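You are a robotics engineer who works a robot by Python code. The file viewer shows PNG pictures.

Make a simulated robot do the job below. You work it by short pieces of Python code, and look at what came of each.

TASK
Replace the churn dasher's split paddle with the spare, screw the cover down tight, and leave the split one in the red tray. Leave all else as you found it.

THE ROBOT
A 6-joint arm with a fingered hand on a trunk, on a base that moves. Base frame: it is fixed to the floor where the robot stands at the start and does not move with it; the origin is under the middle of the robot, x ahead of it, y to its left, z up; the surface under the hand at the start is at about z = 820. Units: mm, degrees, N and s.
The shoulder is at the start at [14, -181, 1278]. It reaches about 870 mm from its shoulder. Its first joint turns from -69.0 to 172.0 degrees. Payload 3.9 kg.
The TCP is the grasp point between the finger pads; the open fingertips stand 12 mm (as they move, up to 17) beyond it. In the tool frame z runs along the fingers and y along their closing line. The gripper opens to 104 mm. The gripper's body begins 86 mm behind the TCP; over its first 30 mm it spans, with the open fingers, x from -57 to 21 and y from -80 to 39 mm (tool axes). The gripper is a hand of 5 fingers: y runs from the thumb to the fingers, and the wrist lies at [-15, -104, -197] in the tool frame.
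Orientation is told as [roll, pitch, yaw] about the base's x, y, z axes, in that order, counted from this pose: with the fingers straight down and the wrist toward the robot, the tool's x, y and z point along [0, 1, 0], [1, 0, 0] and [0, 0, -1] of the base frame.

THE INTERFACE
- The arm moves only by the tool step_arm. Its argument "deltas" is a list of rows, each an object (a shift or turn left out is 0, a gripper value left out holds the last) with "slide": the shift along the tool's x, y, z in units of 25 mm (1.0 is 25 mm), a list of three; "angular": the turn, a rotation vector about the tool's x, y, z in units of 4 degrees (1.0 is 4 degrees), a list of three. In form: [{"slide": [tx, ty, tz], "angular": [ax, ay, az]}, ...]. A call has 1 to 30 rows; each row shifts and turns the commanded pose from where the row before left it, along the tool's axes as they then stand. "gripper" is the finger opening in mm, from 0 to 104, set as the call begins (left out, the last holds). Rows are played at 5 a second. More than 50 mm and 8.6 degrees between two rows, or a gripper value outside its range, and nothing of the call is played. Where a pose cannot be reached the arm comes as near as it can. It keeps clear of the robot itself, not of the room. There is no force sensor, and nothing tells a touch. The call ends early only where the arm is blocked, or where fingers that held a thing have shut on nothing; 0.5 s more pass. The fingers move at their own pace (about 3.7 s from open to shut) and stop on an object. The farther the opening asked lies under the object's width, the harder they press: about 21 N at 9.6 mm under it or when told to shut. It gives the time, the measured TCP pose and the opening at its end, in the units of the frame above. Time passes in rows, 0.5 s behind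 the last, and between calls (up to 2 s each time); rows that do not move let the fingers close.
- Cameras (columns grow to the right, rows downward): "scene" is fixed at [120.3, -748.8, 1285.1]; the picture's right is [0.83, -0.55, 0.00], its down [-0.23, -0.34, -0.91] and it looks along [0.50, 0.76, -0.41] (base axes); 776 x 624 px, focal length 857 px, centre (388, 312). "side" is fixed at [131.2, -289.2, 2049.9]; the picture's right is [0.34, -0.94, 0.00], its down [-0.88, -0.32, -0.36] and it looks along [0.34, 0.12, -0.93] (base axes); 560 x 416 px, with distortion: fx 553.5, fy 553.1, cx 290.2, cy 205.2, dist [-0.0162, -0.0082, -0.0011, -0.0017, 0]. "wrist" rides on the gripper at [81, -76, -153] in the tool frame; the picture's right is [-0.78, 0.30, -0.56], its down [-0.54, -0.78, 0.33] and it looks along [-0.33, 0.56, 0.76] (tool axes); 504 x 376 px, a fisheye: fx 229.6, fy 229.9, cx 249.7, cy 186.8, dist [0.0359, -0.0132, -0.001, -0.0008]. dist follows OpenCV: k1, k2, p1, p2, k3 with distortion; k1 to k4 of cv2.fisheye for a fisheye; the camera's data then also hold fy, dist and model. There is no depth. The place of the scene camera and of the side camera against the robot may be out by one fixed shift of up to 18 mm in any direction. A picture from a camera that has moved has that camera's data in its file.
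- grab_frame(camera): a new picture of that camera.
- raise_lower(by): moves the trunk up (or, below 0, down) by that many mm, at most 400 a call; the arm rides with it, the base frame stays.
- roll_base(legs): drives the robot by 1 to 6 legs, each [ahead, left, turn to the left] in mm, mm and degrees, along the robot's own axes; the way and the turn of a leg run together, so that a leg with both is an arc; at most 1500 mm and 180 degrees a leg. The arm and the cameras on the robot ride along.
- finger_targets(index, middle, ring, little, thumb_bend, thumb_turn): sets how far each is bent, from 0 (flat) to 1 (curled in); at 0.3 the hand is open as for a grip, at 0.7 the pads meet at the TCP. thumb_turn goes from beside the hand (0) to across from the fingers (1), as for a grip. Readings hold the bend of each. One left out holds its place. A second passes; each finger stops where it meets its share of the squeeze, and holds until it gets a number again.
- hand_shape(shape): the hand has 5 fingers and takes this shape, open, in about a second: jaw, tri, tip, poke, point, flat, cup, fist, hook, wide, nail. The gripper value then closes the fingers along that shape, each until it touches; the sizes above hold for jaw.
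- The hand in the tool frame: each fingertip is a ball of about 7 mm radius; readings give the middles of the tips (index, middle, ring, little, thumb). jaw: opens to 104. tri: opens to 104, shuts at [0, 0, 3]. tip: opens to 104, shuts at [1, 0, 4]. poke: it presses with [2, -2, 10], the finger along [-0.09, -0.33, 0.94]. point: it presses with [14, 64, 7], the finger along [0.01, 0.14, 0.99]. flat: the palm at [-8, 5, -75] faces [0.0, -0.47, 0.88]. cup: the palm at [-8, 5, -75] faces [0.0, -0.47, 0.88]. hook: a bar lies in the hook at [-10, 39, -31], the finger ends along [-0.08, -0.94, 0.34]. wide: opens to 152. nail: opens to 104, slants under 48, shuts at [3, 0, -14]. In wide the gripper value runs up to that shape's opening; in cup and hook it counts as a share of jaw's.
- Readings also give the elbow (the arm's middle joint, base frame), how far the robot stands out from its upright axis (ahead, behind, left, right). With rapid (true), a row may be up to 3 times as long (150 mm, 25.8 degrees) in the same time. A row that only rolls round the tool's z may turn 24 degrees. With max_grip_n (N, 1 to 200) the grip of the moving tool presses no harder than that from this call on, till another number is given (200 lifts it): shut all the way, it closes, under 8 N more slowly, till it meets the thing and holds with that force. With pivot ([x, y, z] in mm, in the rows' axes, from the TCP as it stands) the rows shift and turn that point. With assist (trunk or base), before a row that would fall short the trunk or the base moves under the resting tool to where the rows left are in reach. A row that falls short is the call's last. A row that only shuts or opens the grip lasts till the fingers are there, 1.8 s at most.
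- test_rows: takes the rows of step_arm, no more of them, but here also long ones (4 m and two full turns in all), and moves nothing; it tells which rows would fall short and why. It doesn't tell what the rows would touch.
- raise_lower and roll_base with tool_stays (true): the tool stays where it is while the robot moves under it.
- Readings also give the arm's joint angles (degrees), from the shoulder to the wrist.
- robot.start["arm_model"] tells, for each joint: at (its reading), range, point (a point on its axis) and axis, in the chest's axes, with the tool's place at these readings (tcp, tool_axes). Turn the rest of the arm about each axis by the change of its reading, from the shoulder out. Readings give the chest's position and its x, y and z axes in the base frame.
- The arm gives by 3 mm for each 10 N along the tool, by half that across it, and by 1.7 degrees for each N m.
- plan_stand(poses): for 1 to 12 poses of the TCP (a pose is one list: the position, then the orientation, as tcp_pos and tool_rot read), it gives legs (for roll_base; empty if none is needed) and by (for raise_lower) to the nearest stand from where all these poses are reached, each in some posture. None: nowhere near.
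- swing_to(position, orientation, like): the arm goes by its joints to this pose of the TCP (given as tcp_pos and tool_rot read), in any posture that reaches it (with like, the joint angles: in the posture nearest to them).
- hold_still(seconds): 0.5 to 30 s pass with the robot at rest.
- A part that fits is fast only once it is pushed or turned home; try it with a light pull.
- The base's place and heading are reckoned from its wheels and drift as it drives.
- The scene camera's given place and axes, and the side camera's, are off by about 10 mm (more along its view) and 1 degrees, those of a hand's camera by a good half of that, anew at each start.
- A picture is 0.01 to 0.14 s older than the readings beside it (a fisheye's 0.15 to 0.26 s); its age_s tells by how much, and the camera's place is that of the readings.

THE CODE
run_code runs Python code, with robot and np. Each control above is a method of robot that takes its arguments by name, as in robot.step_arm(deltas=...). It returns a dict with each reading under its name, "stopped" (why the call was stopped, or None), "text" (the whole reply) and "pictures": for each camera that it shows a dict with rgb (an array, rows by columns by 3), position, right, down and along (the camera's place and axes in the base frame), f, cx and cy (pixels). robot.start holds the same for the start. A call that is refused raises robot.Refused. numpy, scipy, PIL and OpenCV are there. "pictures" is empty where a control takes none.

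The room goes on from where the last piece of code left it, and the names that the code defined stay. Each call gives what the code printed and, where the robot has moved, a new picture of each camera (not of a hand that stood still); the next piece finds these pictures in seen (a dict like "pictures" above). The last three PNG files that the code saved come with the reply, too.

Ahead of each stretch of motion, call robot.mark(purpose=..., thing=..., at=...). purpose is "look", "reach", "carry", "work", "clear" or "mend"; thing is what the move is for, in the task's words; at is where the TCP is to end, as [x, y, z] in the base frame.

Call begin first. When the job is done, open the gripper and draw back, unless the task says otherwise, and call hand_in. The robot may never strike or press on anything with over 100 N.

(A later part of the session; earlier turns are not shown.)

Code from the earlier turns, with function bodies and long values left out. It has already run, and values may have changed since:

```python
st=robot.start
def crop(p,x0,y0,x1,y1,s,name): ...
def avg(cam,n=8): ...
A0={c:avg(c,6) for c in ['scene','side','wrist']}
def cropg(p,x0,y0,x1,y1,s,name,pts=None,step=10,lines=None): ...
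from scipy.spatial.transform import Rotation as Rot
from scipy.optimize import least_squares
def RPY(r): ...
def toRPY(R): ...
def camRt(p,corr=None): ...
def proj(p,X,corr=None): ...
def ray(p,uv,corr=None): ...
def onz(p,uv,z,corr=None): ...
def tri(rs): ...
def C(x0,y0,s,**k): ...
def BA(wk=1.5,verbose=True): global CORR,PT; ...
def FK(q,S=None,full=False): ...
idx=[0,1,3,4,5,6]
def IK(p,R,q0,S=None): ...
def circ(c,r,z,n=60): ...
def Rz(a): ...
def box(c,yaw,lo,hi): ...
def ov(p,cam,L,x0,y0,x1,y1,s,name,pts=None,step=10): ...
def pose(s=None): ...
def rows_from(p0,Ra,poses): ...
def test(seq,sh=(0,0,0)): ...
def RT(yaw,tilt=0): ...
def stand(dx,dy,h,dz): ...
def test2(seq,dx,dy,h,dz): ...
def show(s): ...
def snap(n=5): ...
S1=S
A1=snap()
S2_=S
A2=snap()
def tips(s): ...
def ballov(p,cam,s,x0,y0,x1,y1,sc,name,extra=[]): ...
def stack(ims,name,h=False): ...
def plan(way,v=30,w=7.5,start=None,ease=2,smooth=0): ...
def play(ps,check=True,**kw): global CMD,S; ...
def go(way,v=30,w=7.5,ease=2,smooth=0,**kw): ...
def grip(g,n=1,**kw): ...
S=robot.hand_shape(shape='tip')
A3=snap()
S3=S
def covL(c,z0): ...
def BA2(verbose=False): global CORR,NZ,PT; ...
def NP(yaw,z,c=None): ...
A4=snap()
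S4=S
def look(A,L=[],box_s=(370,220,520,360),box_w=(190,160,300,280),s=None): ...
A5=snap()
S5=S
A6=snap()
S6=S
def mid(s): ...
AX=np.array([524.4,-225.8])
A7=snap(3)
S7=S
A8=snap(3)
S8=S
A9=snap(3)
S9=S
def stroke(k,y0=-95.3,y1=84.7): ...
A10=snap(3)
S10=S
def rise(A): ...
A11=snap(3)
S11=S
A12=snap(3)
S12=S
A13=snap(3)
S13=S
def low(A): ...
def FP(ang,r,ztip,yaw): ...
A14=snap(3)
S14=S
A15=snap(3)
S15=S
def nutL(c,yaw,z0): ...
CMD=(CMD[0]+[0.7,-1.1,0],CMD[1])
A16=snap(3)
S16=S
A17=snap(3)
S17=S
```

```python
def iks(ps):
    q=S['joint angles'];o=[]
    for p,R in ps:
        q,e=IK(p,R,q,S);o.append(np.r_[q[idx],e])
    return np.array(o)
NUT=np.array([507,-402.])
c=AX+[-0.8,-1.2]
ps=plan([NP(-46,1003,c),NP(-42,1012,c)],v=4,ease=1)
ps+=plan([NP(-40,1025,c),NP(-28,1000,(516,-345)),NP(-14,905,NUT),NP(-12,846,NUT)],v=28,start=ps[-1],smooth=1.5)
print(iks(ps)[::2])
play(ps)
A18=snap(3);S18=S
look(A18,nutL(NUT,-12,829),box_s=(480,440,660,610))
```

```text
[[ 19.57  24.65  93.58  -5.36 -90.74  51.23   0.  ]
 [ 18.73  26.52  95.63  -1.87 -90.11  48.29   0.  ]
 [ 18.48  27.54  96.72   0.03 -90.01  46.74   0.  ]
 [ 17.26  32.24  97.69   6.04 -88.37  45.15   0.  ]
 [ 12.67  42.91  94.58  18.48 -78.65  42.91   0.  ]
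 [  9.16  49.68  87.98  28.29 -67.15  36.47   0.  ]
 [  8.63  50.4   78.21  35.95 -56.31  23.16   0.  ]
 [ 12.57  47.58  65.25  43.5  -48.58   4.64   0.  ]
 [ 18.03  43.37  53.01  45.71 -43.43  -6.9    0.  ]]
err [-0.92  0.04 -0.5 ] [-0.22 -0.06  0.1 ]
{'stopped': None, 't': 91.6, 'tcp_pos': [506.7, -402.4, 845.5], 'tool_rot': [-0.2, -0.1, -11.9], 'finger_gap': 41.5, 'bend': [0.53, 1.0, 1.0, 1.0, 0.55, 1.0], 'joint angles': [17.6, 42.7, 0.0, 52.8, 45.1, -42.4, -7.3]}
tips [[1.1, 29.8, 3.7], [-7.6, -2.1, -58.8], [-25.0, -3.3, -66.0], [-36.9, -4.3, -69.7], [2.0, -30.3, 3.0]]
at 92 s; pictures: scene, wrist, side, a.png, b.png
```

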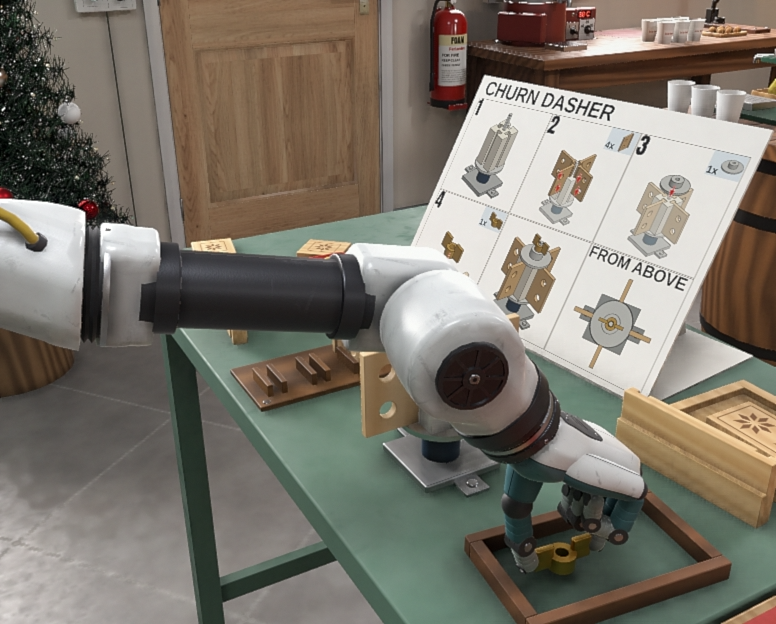

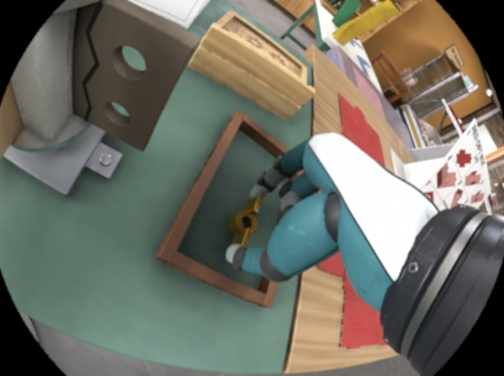

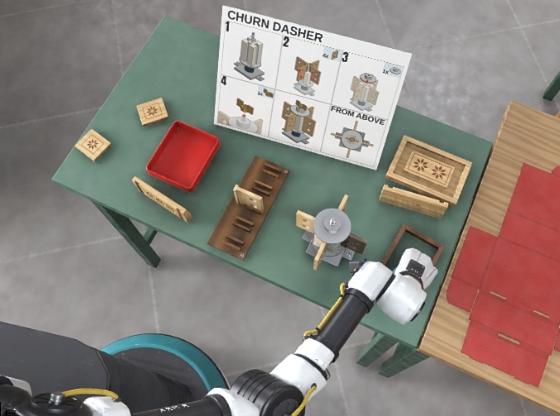

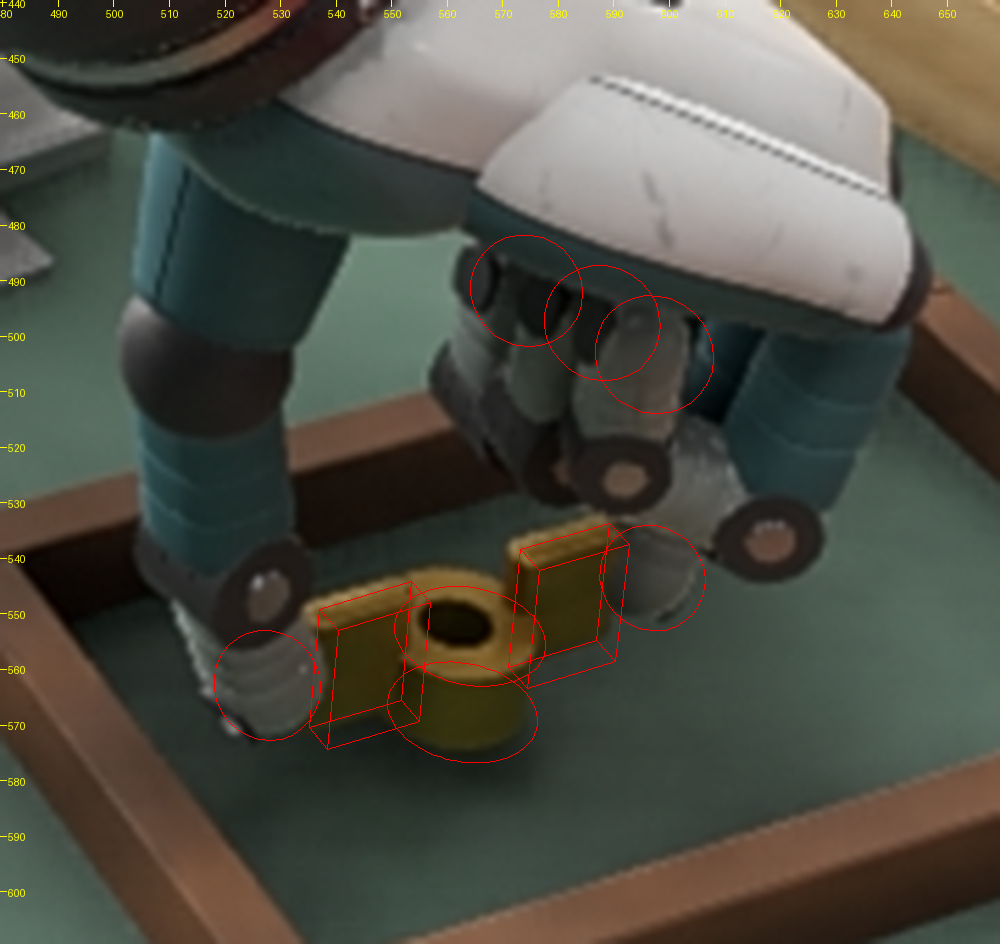

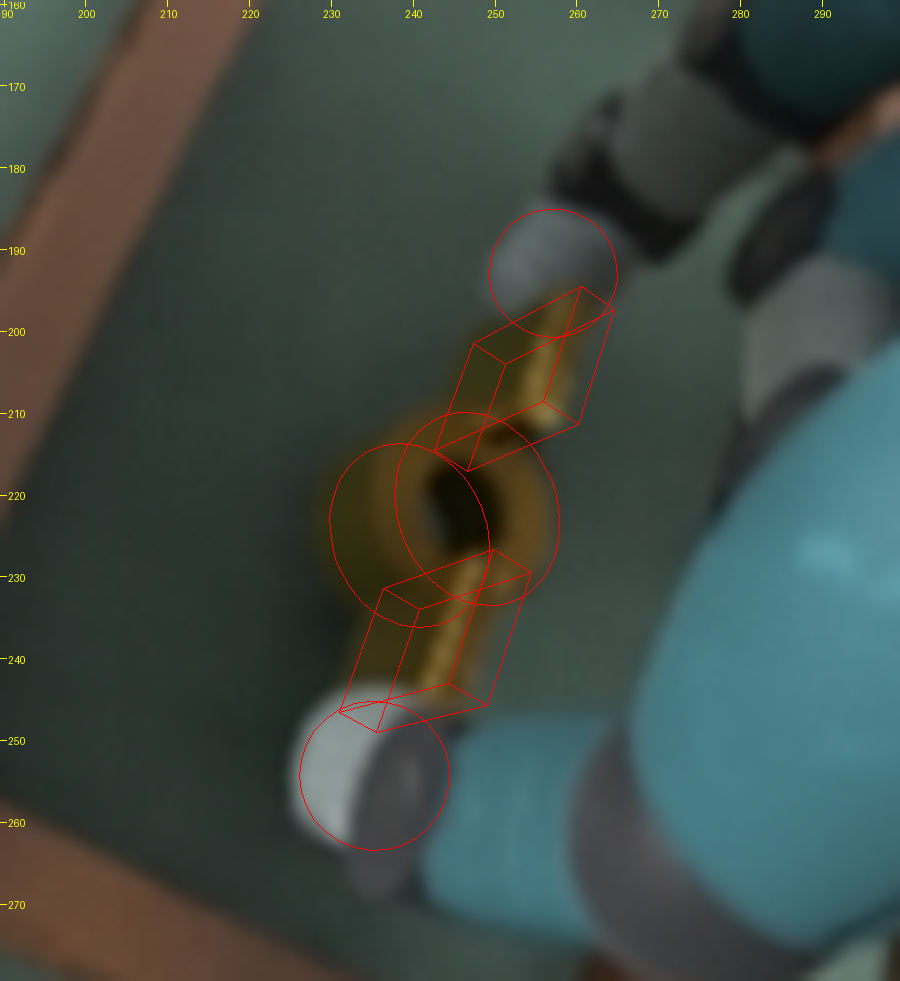

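```python
NUT=np.array([510,-403.])
go([NP(-12,841,NUT),NP(-12,838.5,NUT)],v=3,ease=1)
robot.mark(purpose='clear',thing='wing nut',at=[*NUT,880])
grip(56)
A19=snap(3);S19=S
look(A19,nutL(NUT,-12,822.5),box_s=(480,440,660,610))
```

```text
err [ 0.28 -0.16  1.2 ] [-0.22 -0.06  0.1 ]
{'stopped': None, 't': 92.9, 'tcp_pos': [510.9, -403.6, 839.7], 'tool_rot': [-0.2, -0.1, -11.9], 'finger_gap': 41.5, 'bend': [0.53, 1.0, 1.0, 1.0, 0.55, 1.0], 'joint angles': [20.0, 41.6, 0.0, 49.1, 45.3, -41.5, -9.9]}
tips [[1.1, 29.8, 3.7], [-7.6, -2.1, -58.8], [-25.0, -3.3, -66.0], [-36.9, -4.3, -69.7], [2.0, -30.3, 3.0]]
err [ 0.28 -0.16  1.4 ] [-0.22 -0.06  0.1 ]
{'stopped': None, 't': 94.3, 'tcp_pos': [510.9, -403.6, 839.9], 'tool_rot': [-0.2, -0.1, -11.9], 'finger_gap': 58.1, 'bend': [0.48, 0.93, 0.96, 0.97, 0.48, 1.0], 'joint angles': [20.0, 41.6, 0.0, 49.2, 45.3, -41.5, -9.9]}
tips [[0.1, 36.4, 4.2], [-7.7, -3.6, -48.2], [-25.7, -6.6, -56.1], [-35.8, -8.0, -62.8], [-0.4, -35.4, 3.1]]
at 94 s; pictures: scene, wrist, side, a.png, b.png
```

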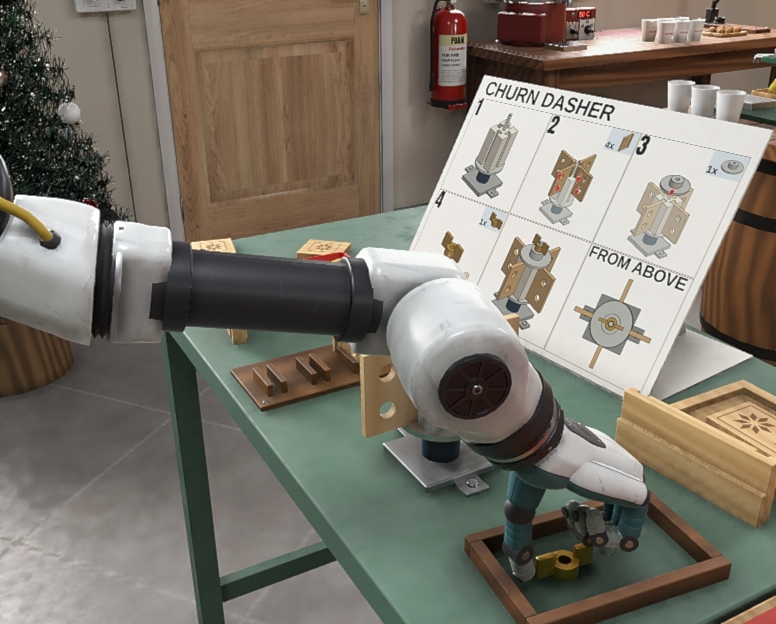

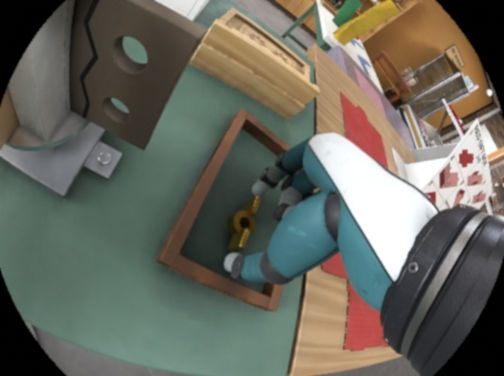

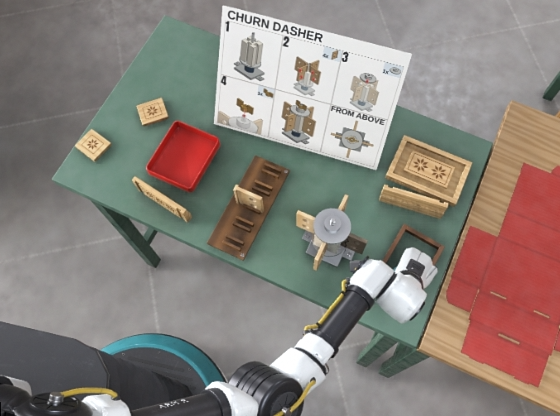

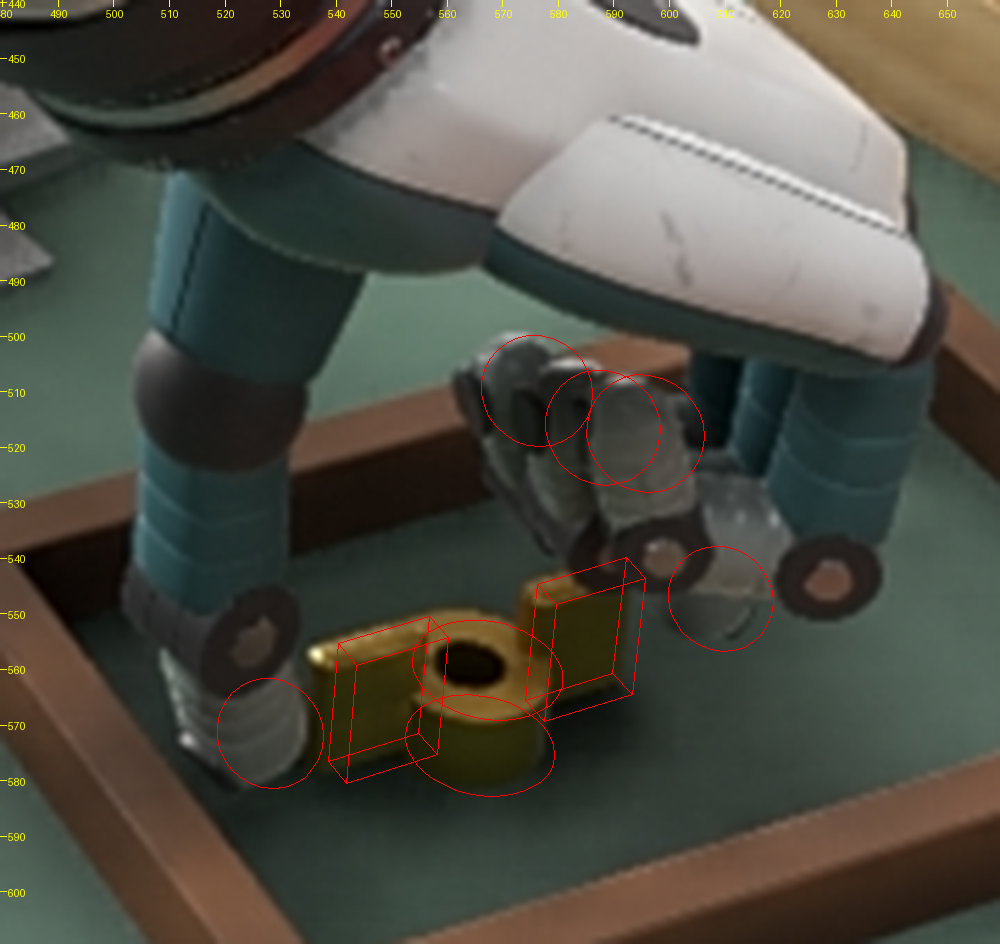

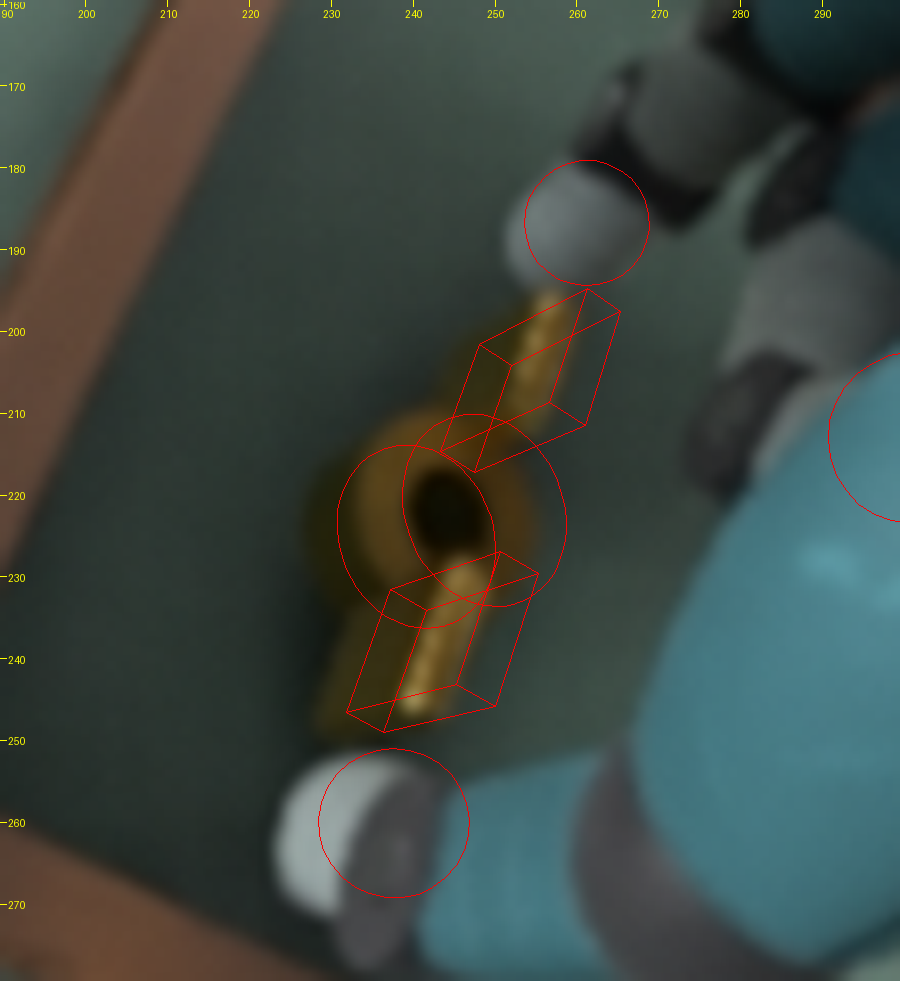

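```python
ms=[]
for A,s in[(A0,st),(A1,S1),(A2,S2_),(A3,S3),(A4,S4),(A5,S5),(A6,S6),(A7,S7),(A8,S8),(A9,S9),(A10,S10),(A11,S11),(A12,S12),(A13,S13),(A14,S14),(A15,S15),(A16,S16),(A17,S17),(A18,S18),(A19,S19)]:
    R,t=camRt(A['wrist']);p,Rt_=pose(s);ms.append((Rt_.T@(t-p),Rt_.T@R))
MT=np.mean([m[0] for m in ms],0);MR=Rot.from_matrix([m[1] for m in ms]).mean().as_matrix()
print(MT,np.std([m[0] for m in ms],0),np.std([np.degrees(Rot.from_matrix(MR.T@m[1]).as_rotvec()) for m in ms],0))
def atpose(w,P):
    w=dict(w);R=P[1]@MR;w['position']=P[0]+P[1]@MT;w['right'],w['down'],w['along']=R.T;return w
def campose(w):
    R,t=camRt(w);Rt_=R@MR.T;return t-Rt_@MT,Rt_
NUTCMD=CMD
robot.mark(purpose='reach',thing='cover',at=[*AX,969])
go([NP(-12,905,NUT),NP(-22,990,(516,-345)),NP(-12,1012,(522,-280)),NP(-5,1006)],v=30,smooth=1.5)
S=robot.hand_shape(shape='tri');show(S)
A20=snap(3);S20=S;print(campose(A20['wrist'])[0]-CMD[0])
def covL(c,z0): return [circ(c,38.7,z0),circ(c,38.7,z0+5),circ(c,16.8,z0+5),circ(c,16.8,z0+19.5)]
look(A20,covL(AX,951.5)+[circ(AX,3.7,989)],box_w=(180,160,310,300))
```

```text
[  81.21  -76.49 -152.39] [1.01 1.06 0.75] [0.07 0.1  0.09]
err [0.13 0.96 0.2 ] [-0.23 -0.28 -0.  ]
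{'stopped': None, 't': 97.7, 'tcp_pos': [525.2, -225.2, 1006.2], 'tool_rot': [-0.2, -0.3, -5.0], 'finger_gap': 58.1, 'bend': [0.48, 0.93, 0.95, 0.96, 0.48, 1.0], 'joint angles': [11.2, 41.2, 0.0, 101.2, 30.3, -74.5, 19.8]}
tips [[0.1, 36.4, 4.2], [-7.7, -3.6, -48.2], [-25.3, -7.3, -56.0], [-36.6, -7.6, -61.8], [-0.4, -35.4, 3.1]]
{'stopped': None, 't': 98.6, 'tcp_pos': [525.3, -225.3, 1006.3], 'tool_rot': [-0.2, -0.3, -5.0], 'finger_gap': 95.5, 'bend': [0.31, 0.35, 0.95, 0.96, 0.33, 0.98], 'joint angles': [11.2, 41.2, 0.0, 101.2, 30.3, -74.5, 19.8]}
tips [[8.8, 56.5, 2.4], [-9.0, 52.9, 4.0], [-25.3, -7.3, -56.0], [-36.6, -7.6, -61.8], [-0.1, -58.6, 1.5]]
[-0.23  0.7   0.74]
at 99 s; pictures: scene, wrist, side, a.png, b.png
```

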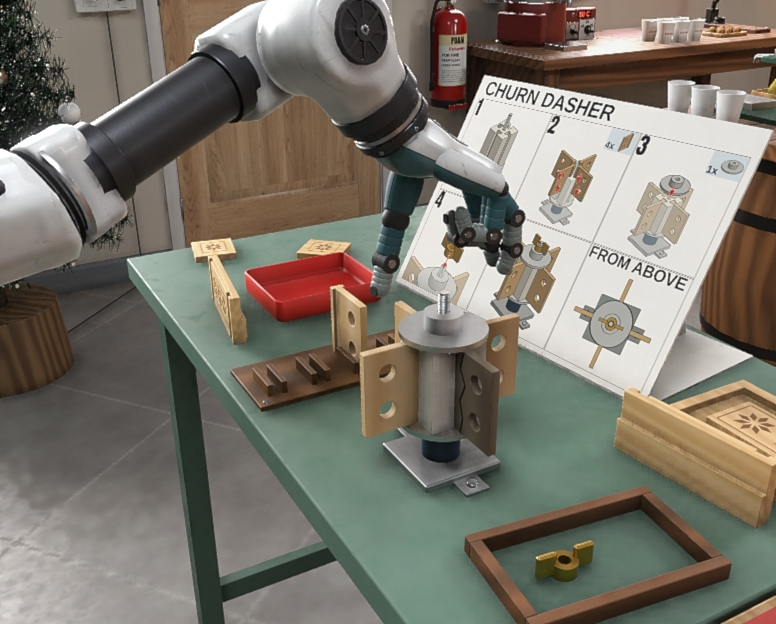

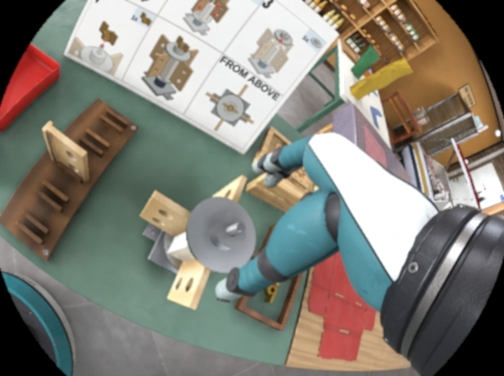

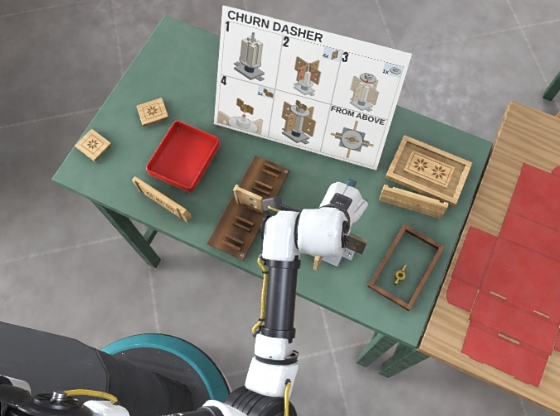

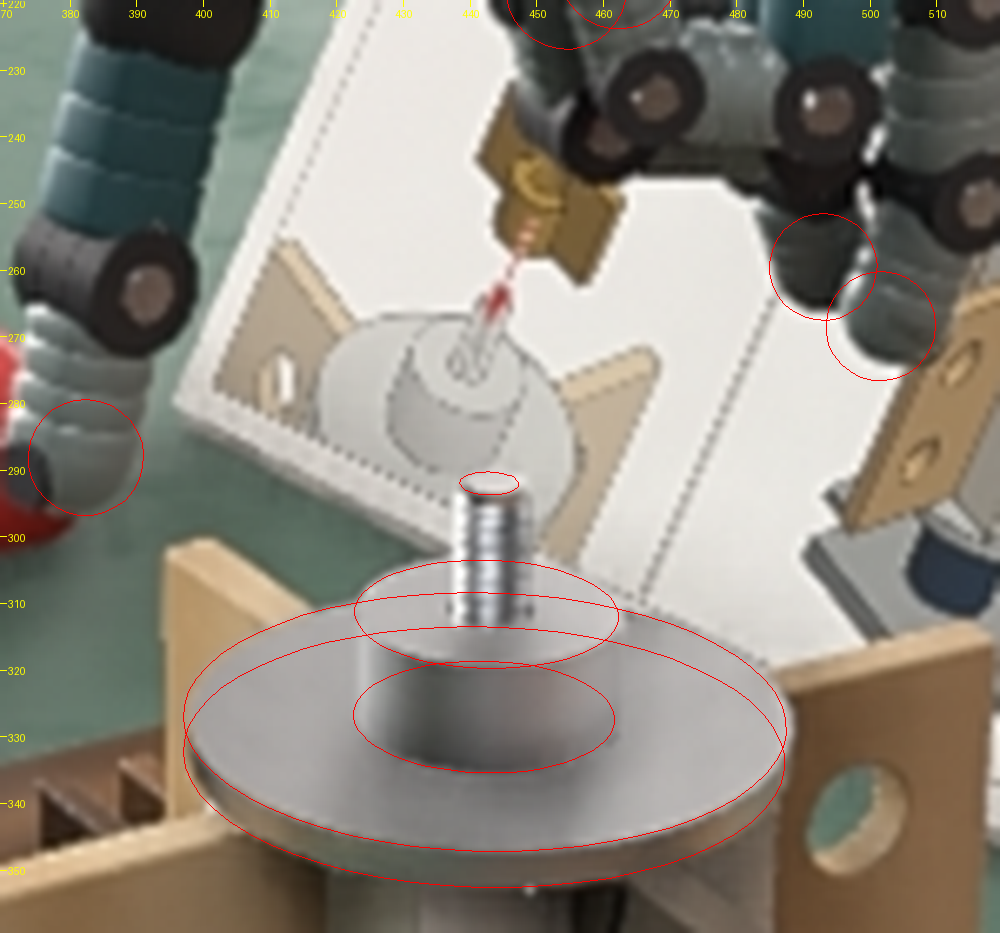

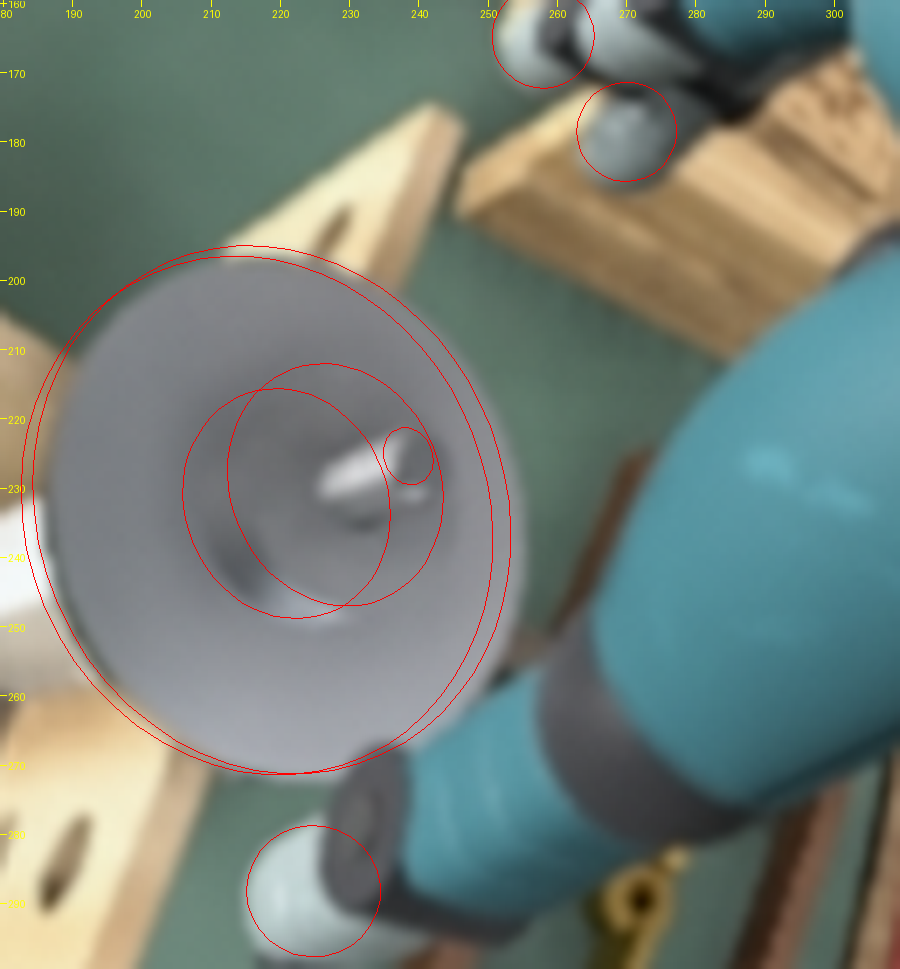

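```python
from scipy.ndimage import map_coordinates,gaussian_filter
def findedges(img,uv,nrm,rng=3.5):
    t=np.arange(-rng-1,rng+1.01,.25);Pn=uv[:,None,:]+t[None,:,None]*nrm[:,None,:]
    pr=np.stack([map_coordinates(img[...,c].astype(float),[Pn[...,1],Pn[...,0]],order=3,mode='nearest') for c in range(3)],-1)
    g=np.linalg.norm(pr[:,4:]-pr[:,:-4],axis=-1);tt=t[2:-2];k=g.argmax(1);ok=(k>1)&(k<len(tt)-2);k=np.clip(k,1,len(tt)-2);i=np.arange(len(k))
    a,b,c=g[i,k-1],g[i,k],g[i,k+1];d=tt[k]+.25*.5*(a-c)/(a-2*b+c-1e-9)
    return uv+d[:,None]*nrm,b*ok
def edgefit(views,model,x0,sig,it=4,rng=3.5,thr=8,fs=.3):
    # views: [(pic,cam)], model(x,k)->(points,tangents)
    x=np.array(x0,float)
    for j in range(it):
        D=[]
        for k,(p,cam) in enumerate(views):
            X,T=model(x,k);uv=proj(p,X,CORR[cam]);d=proj(p,X+.1*T,CORR[cam])-uv;d/=np.linalg.norm(d,axis=1)[:,None];n=np.stack([-d[:,1],d[:,0]],1)
            e,w=findedges(p['rgb'],uv,n,rng if j<2 else min(rng,1.5));D.append((e,n,np.where(w>thr,np.minimum(w/25,1),0)))
        def res(y): return np.concatenate([((proj(p,model(y,k)[0],CORR[cam])-D[k][0])*D[k][1]).sum(1)*D[k][2] for k,(p,cam) in enumerate(views)]+[(y-x0)/np.array(sig)*.3])
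        s=least_squares(res,x,loss='cauchy',f_scale=fs);x=s.x
    return x,np.median(np.abs(s.fun[s.fun!=0])),D
aa=np.linspace(0,2*np.pi,90,endpoint=False)
def covM(x,k): return np.stack([x[0]+x[3]*np.cos(aa),x[1]+x[3]*np.sin(aa),np.full(90,x[2])],1),np.stack([-np.sin(aa),np.cos(aa),0*aa],1)
def bestpose(A,s):
    p1,R1=campose(A['wrist']);p2,R2=pose(s);return (p1+p2)/2,Rot.from_matrix([R1,R2]).mean().as_matrix()
for A,s in[(A3,S3),(A4,S4),(A7,S7),(A15,S15),(A16,S16),(A17,S17),(A5,S5),(A14,S14),(A20,S20),(A6,S6),(A8,S8),(A9,S9),(A10,S10),(A11,S11),(A12,S12),(A13,S13)]:
    P_=bestpose(A,s);w=atpose(A['wrist'],P_)
    x,m,D=edgefit([(w,'wrist')],covM,np.array([*AX,956.5,38.3]),[10,10,.01,5]);print(s['tool_rot'][2],x,round(m,2),'tcp',P_[0],'in tool',P_[1].T@(x[:3]-P_[0]))
```

```text
-95.0 [ 523.13 -226.44  956.5    39.46] 0.2 tcp [ 524.25 -226.55 1017.14] in tool [-1.14  0.12 60.64]
-95.4 [ 524.25 -225.91  956.5    39.01] 0.15 tcp [ 523.49 -226.25  988.48] in tool [ 0.78 -0.41 31.98]
-95.5 [ 524.46 -226.1   956.5    38.92] 0.16 tcp [ 524.75 -226.9   988.22] in tool [-0.37 -0.73 31.72]
-92.2 [ 523.39 -227.63  956.5    39.  ] 0.2 tcp [ 525.04 -227.7   993.94] in tool [-1.55 -0.01 37.44]
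-90.7 [ 524.87 -226.68  956.5    38.99] 0.18 tcp [ 525.9  -226.27  994.16] in tool [-0.94  0.45 37.66]
-49.7 [ 524.16 -226.07  956.5    38.64] 0.25 tcp [ 524.85 -225.26  998.22] in tool [-0.73  0.14 41.73]
-5.1 [ 523.   -227.05  956.5    39.21] 0.21 tcp [ 524.88 -226.55  988.14] in tool [-0.46 -1.77 31.65]
-5.0 [ 522.47 -225.07  956.5    38.44] 0.32 tcp [ 498.91 -206.27  999.74] in tool [-16.76  25.09  43.22]
-5.0 [ 524.38 -228.17  956.5    38.86] 0.19 tcp [ 525.07 -225.38 1006.52] in tool [-2.66 -0.65 50.03]
84.9 [ 525.78 -227.13  956.5    38.55] 0.17 tcp [ 525.9  -225.82  988.39] in tool [-0.   -1.29 31.89]
84.9 [ 525.54 -225.77  956.5    38.67] 0.13 tcp [ 525.2  -223.94  989.74] in tool [-0.62 -1.85 33.23]
84.9 [ 525.05 -226.81  956.5    38.55] 0.17 tcp [ 524.91 -224.85  991.02] in tool [-0.5  -2.   34.52]
88.1 [ 526.75 -227.04  956.5    38.64] 0.17 tcp [ 527.04 -225.6   992.01] in tool [ 0.22 -1.47 35.51]
88.1 [ 525.63 -226.19  956.5    38.68] 0.19 tcp [ 525.46 -224.64  992.68] in tool [-0.32 -1.54 36.18]
89.4 [ 526.61 -227.01  956.5    38.95] 0.13 tcp [ 526.47 -226.09  994.17] in tool [-0.04 -1.08 37.67]
89.4 [ 525.25 -226.18  956.5    38.84] 0.12 tcp [ 525.88 -225.    994.49] in tool [ 0.6  -1.41 37.98]
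at 99 s; pictures: none, as the robot has not moved
```

```python
CMD=(CMD[0]+[0,1.0,0.3],CMD[1]);NUTCMD=(NUTCMD[0]+[0,1,.3],NUTCMD[1])
AX=np.array([524.6,-226.6]);OFF=np.array([0,0.3,0])
go([NP(-5,969.5)],v=9,gripper=50)
grip(20)
A21=snap(3);S21=S;COVCMD=CMD
P_=bestpose(A21,S);A21['wrist']=atpose(A21['wrist'],pose())
x,m,D=edgefit([(A21['wrist'],'wrist')],covM,np.array([*AX,956.5,38.8]),[10,10,.01,.3]);print(x,pose()[1].T@(x[:3]-pose()[0]),P_[0]-CMD[0])
look(A21,covL(x[:2],951.5),box_s=(370,240,520,370),box_w=(180,160,310,300))
```

```text
err [-0.9  -0.43 -1.1 ] [-0.12 -0.19  0.1 ]
{'stopped': None, 't': 100.5, 'tcp_pos': [523.4, -227.0, 968.4], 'tool_rot': [-0.1, -0.2, -4.9], 'finger_gap': 48.2, 'bend': [0.51, 0.51, 0.95, 0.96, 0.52, 1.0], 'joint angles': [9.8, 38.5, 0.0, 96.9, 28.3, -69.6, 17.5]}
tips [[9.0, 31.8, 3.6], [-8.3, 32.0, 3.8], [-25.3, -7.3, -56.0], [-36.2, -8.5, -61.6], [0.2, -33.5, 2.5]]
err [-1.3  -0.73 -1.5 ] [-0.08  0.21  0.  ]
{'stopped': None, 't': 101.7, 'tcp_pos': [523.0, -227.3, 968.0], 'tool_rot': [-0.1, 0.2, -5.0], 'finger_gap': 28.5, 'bend': [0.59, 0.6, 0.98, 0.99, 0.59, 1.0], 'joint angles': [9.7, 38.5, 0.0, 96.9, 28.3, -69.6, 17.5]}
tips [[8.0, 21.6, 4.6], [-8.7, 20.8, 2.8], [-24.8, -7.0, -59.7], [-36.1, -6.8, -66.0], [-0.2, -20.5, 2.3]]
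[ 522.4  -225.53  956.5    38.33] [ 1.74 -0.71 11.5 ] [-0.74 -1.28 -0.67]
at 102 s; pictures: scene, wrist, side, a.png, b.png
```

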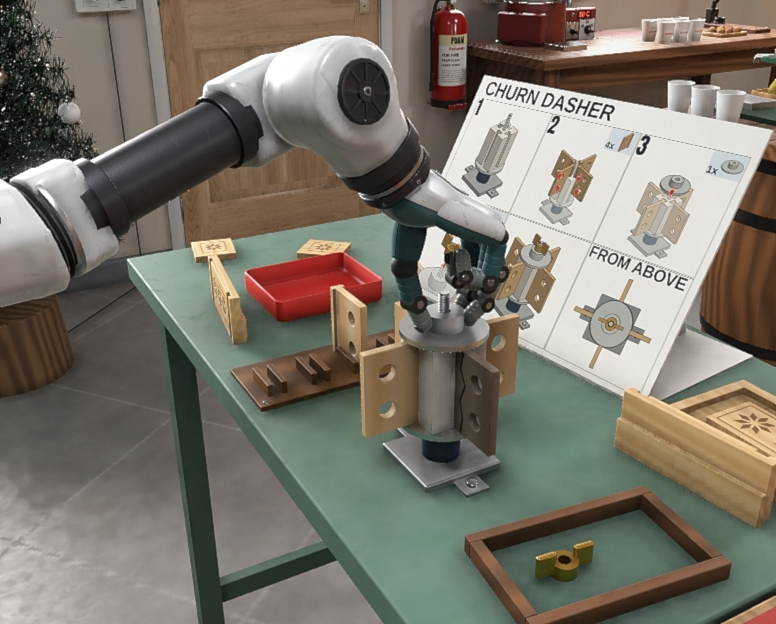

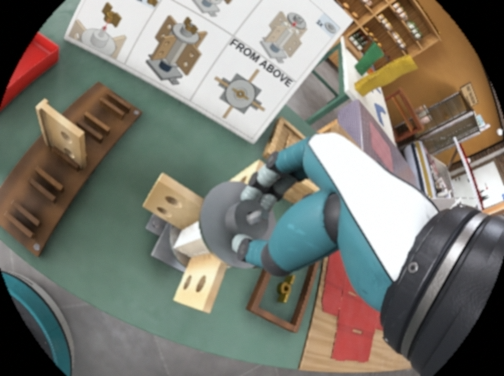

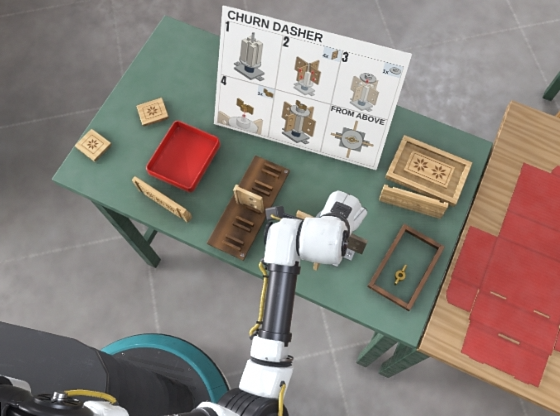

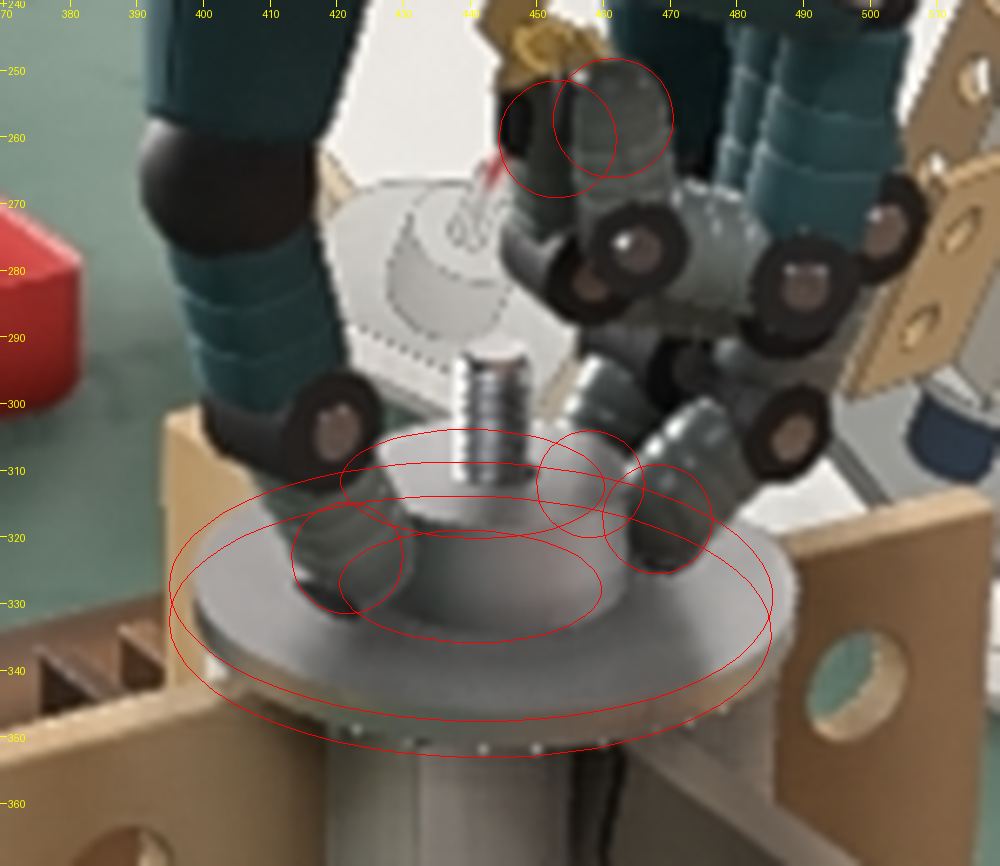

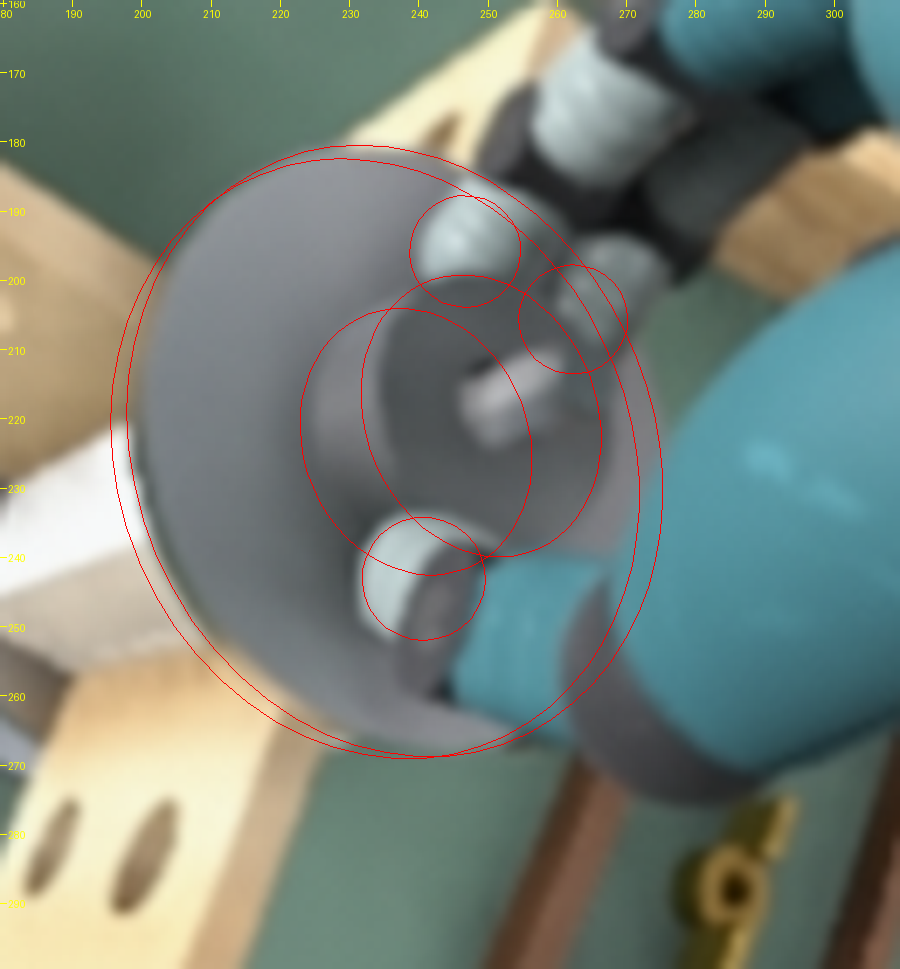

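```python
COV=np.array([454,-117.])
robot.mark(purpose='carry',thing='cover',at=[*COV,841])
go([(CMD[0]+[0.3,0.4,6],CMD[1]),(CMD[0]+[0.3,0.4,46],CMD[1])],v=7)
A22=snap(3);S22=S;COVUP=CMD
print(bestpose(A22,S)[0]-CMD[0])
look(A22,covL(AX,951.5+46),box_s=(370,200,520,370),box_w=(180,160,310,300))
```

```text
t: 103.2
tcp_pos: [524.9, -225.4, 998.2]
tool_rot: [-0.1, 0.1, -4.9]
finger_gap: 16.1
shape: tri
bend: [0.65, 0.64, 1.0, 1.0, 0.65, 1.0]
fingertips: [[7.9, 14.9, 3.3], [-9.3, 14.5, 3.4], [-25.2, -5.1, -63.9], [-37.1, -7.2, -68.7], [-0.2, -11.9, 2.5]]
joint angles: [10.8, 40.8, 0.0, 100.1, 30.2, -73.2, 19.3]
elbow: [116.9, -227.1, 1111.6]
joints allow a turn about the tool's z of: [110.0, -100.0]
trunk travel left (down, up): [-454.0, 3.0]
robot x, y, heading: [-18.8, 162.2, 7.8]
stands out: [544.0, 292.0, 286.0, 521.0]
chest position: [-49.8, 150.9, 1348.8]
chest axes: [[0.991, 0.1337, -0.001], [-0.1337, 0.991, 0.0037], [0.0014, -0.0035, 1.0]]
stopped in row 6: the held thing left the tool; the commanded pose is now the measured one
Traceback (most recent call last):
  File "code41", line 4, in <module>
    go([(CMD[0]+[0.3,0.4,6],CMD[1]),(CMD[0]+[0.3,0.4,46],CMD[1])],v=7)
    ~~^^^^^^^^^^^^^^^^^^^^^^^^^^^^^^^^^^^^^^^^^^^^^^^^^^^^^^^^^^^^^^^^
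  File "code15", line 41, in go
    def go(way,v=30,w=7.5,ease=2,smooth=0,**kw): play(plan(way,v,w,ease=ease,smooth=smooth),**kw)
                                                 ~~~~^^^^^^^^^^^^^^^^^^^^^^^^^^^^^^^^^^^^^^^^^^^^
  File "code15", line 39, in play
    if S['stopped']: print(S['text']);raise Exception('stopped')
                                      ^^^^^^^^^^^^^^^^^^^^^^^^^^
Exception: stopped
at 103 s; pictures: scene, wrist, side
```

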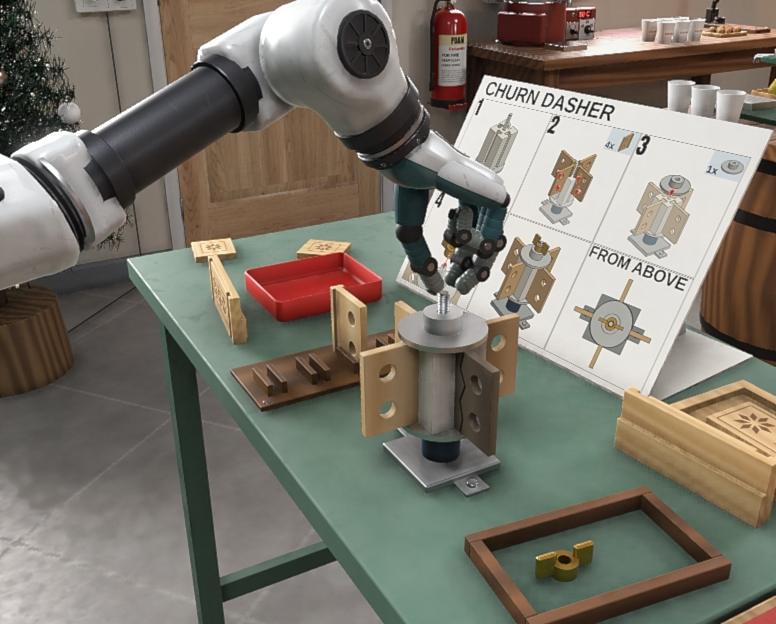

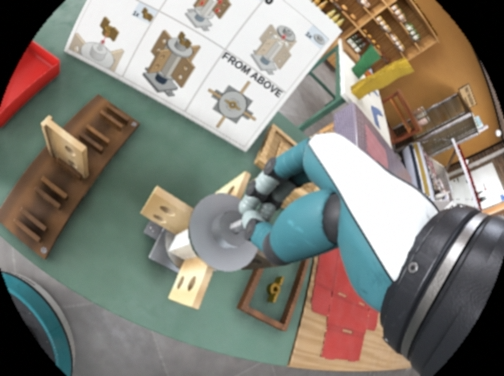

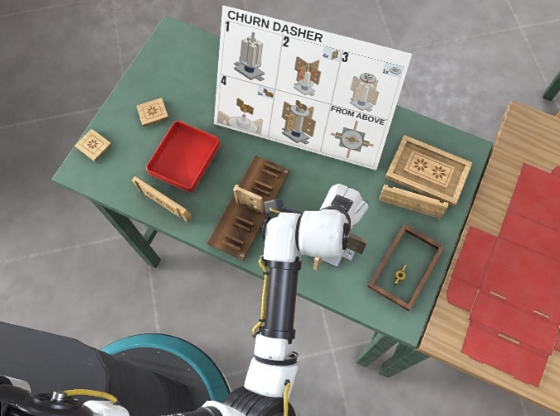

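```python
CMD=pose()
A22=snap(4);S22=S;print(bestpose(A22,S)[0])
stack([cropg(A['scene'],390,285,500,360,7,None) for A in(A20,A21,A22)],'a.png')
am=np.linspace(0,2*np.pi,120,endpoint=False)
def covT(x,k):
    Rr=Rot.from_rotvec(np.radians([x[3],x[4],0])).as_matrix()
    P1=np.stack([38.6*np.cos(am),38.6*np.sin(am),0*am],1);T=np.stack([-np.sin(am),np.cos(am),0*am],1)
    fr=(P1[:,:2]@np.array([-.61,-.79]))>8
    return np.concatenate([P1,P1[fr]-[0,0,5]])@Rr.T+x[:3],np.concatenate([T,T[fr]])@Rr.T
for A in(A2,A20,A21,A22):
    x,m,D=edgefit([(A['scene'],'scene')],covT,np.array([*AX,956.5,0,0]),[.5,.5,5,10,10],rng=2);print(x,m)
cropg(A2['scene'],455,105,530,205,10,'b.png');cropg(A2['scene'],625,150,750,260,8,'c.png')
```

```text
[ 525.49 -226.81  998.47]
[ 523.16 -228.59  958.2     0.42   -0.61] 0.13368253436674427
[ 522.62 -229.23  958.55    0.32   -0.51] 0.12896323718833727
[ 524.51 -227.68  958.13    0.63    0.17] 0.14286517852437228
[ 523.32 -227.67  957.77    0.57   -0.71] 0.15371407507581222
at 103 s; pictures: a.png, b.png, c.png
```

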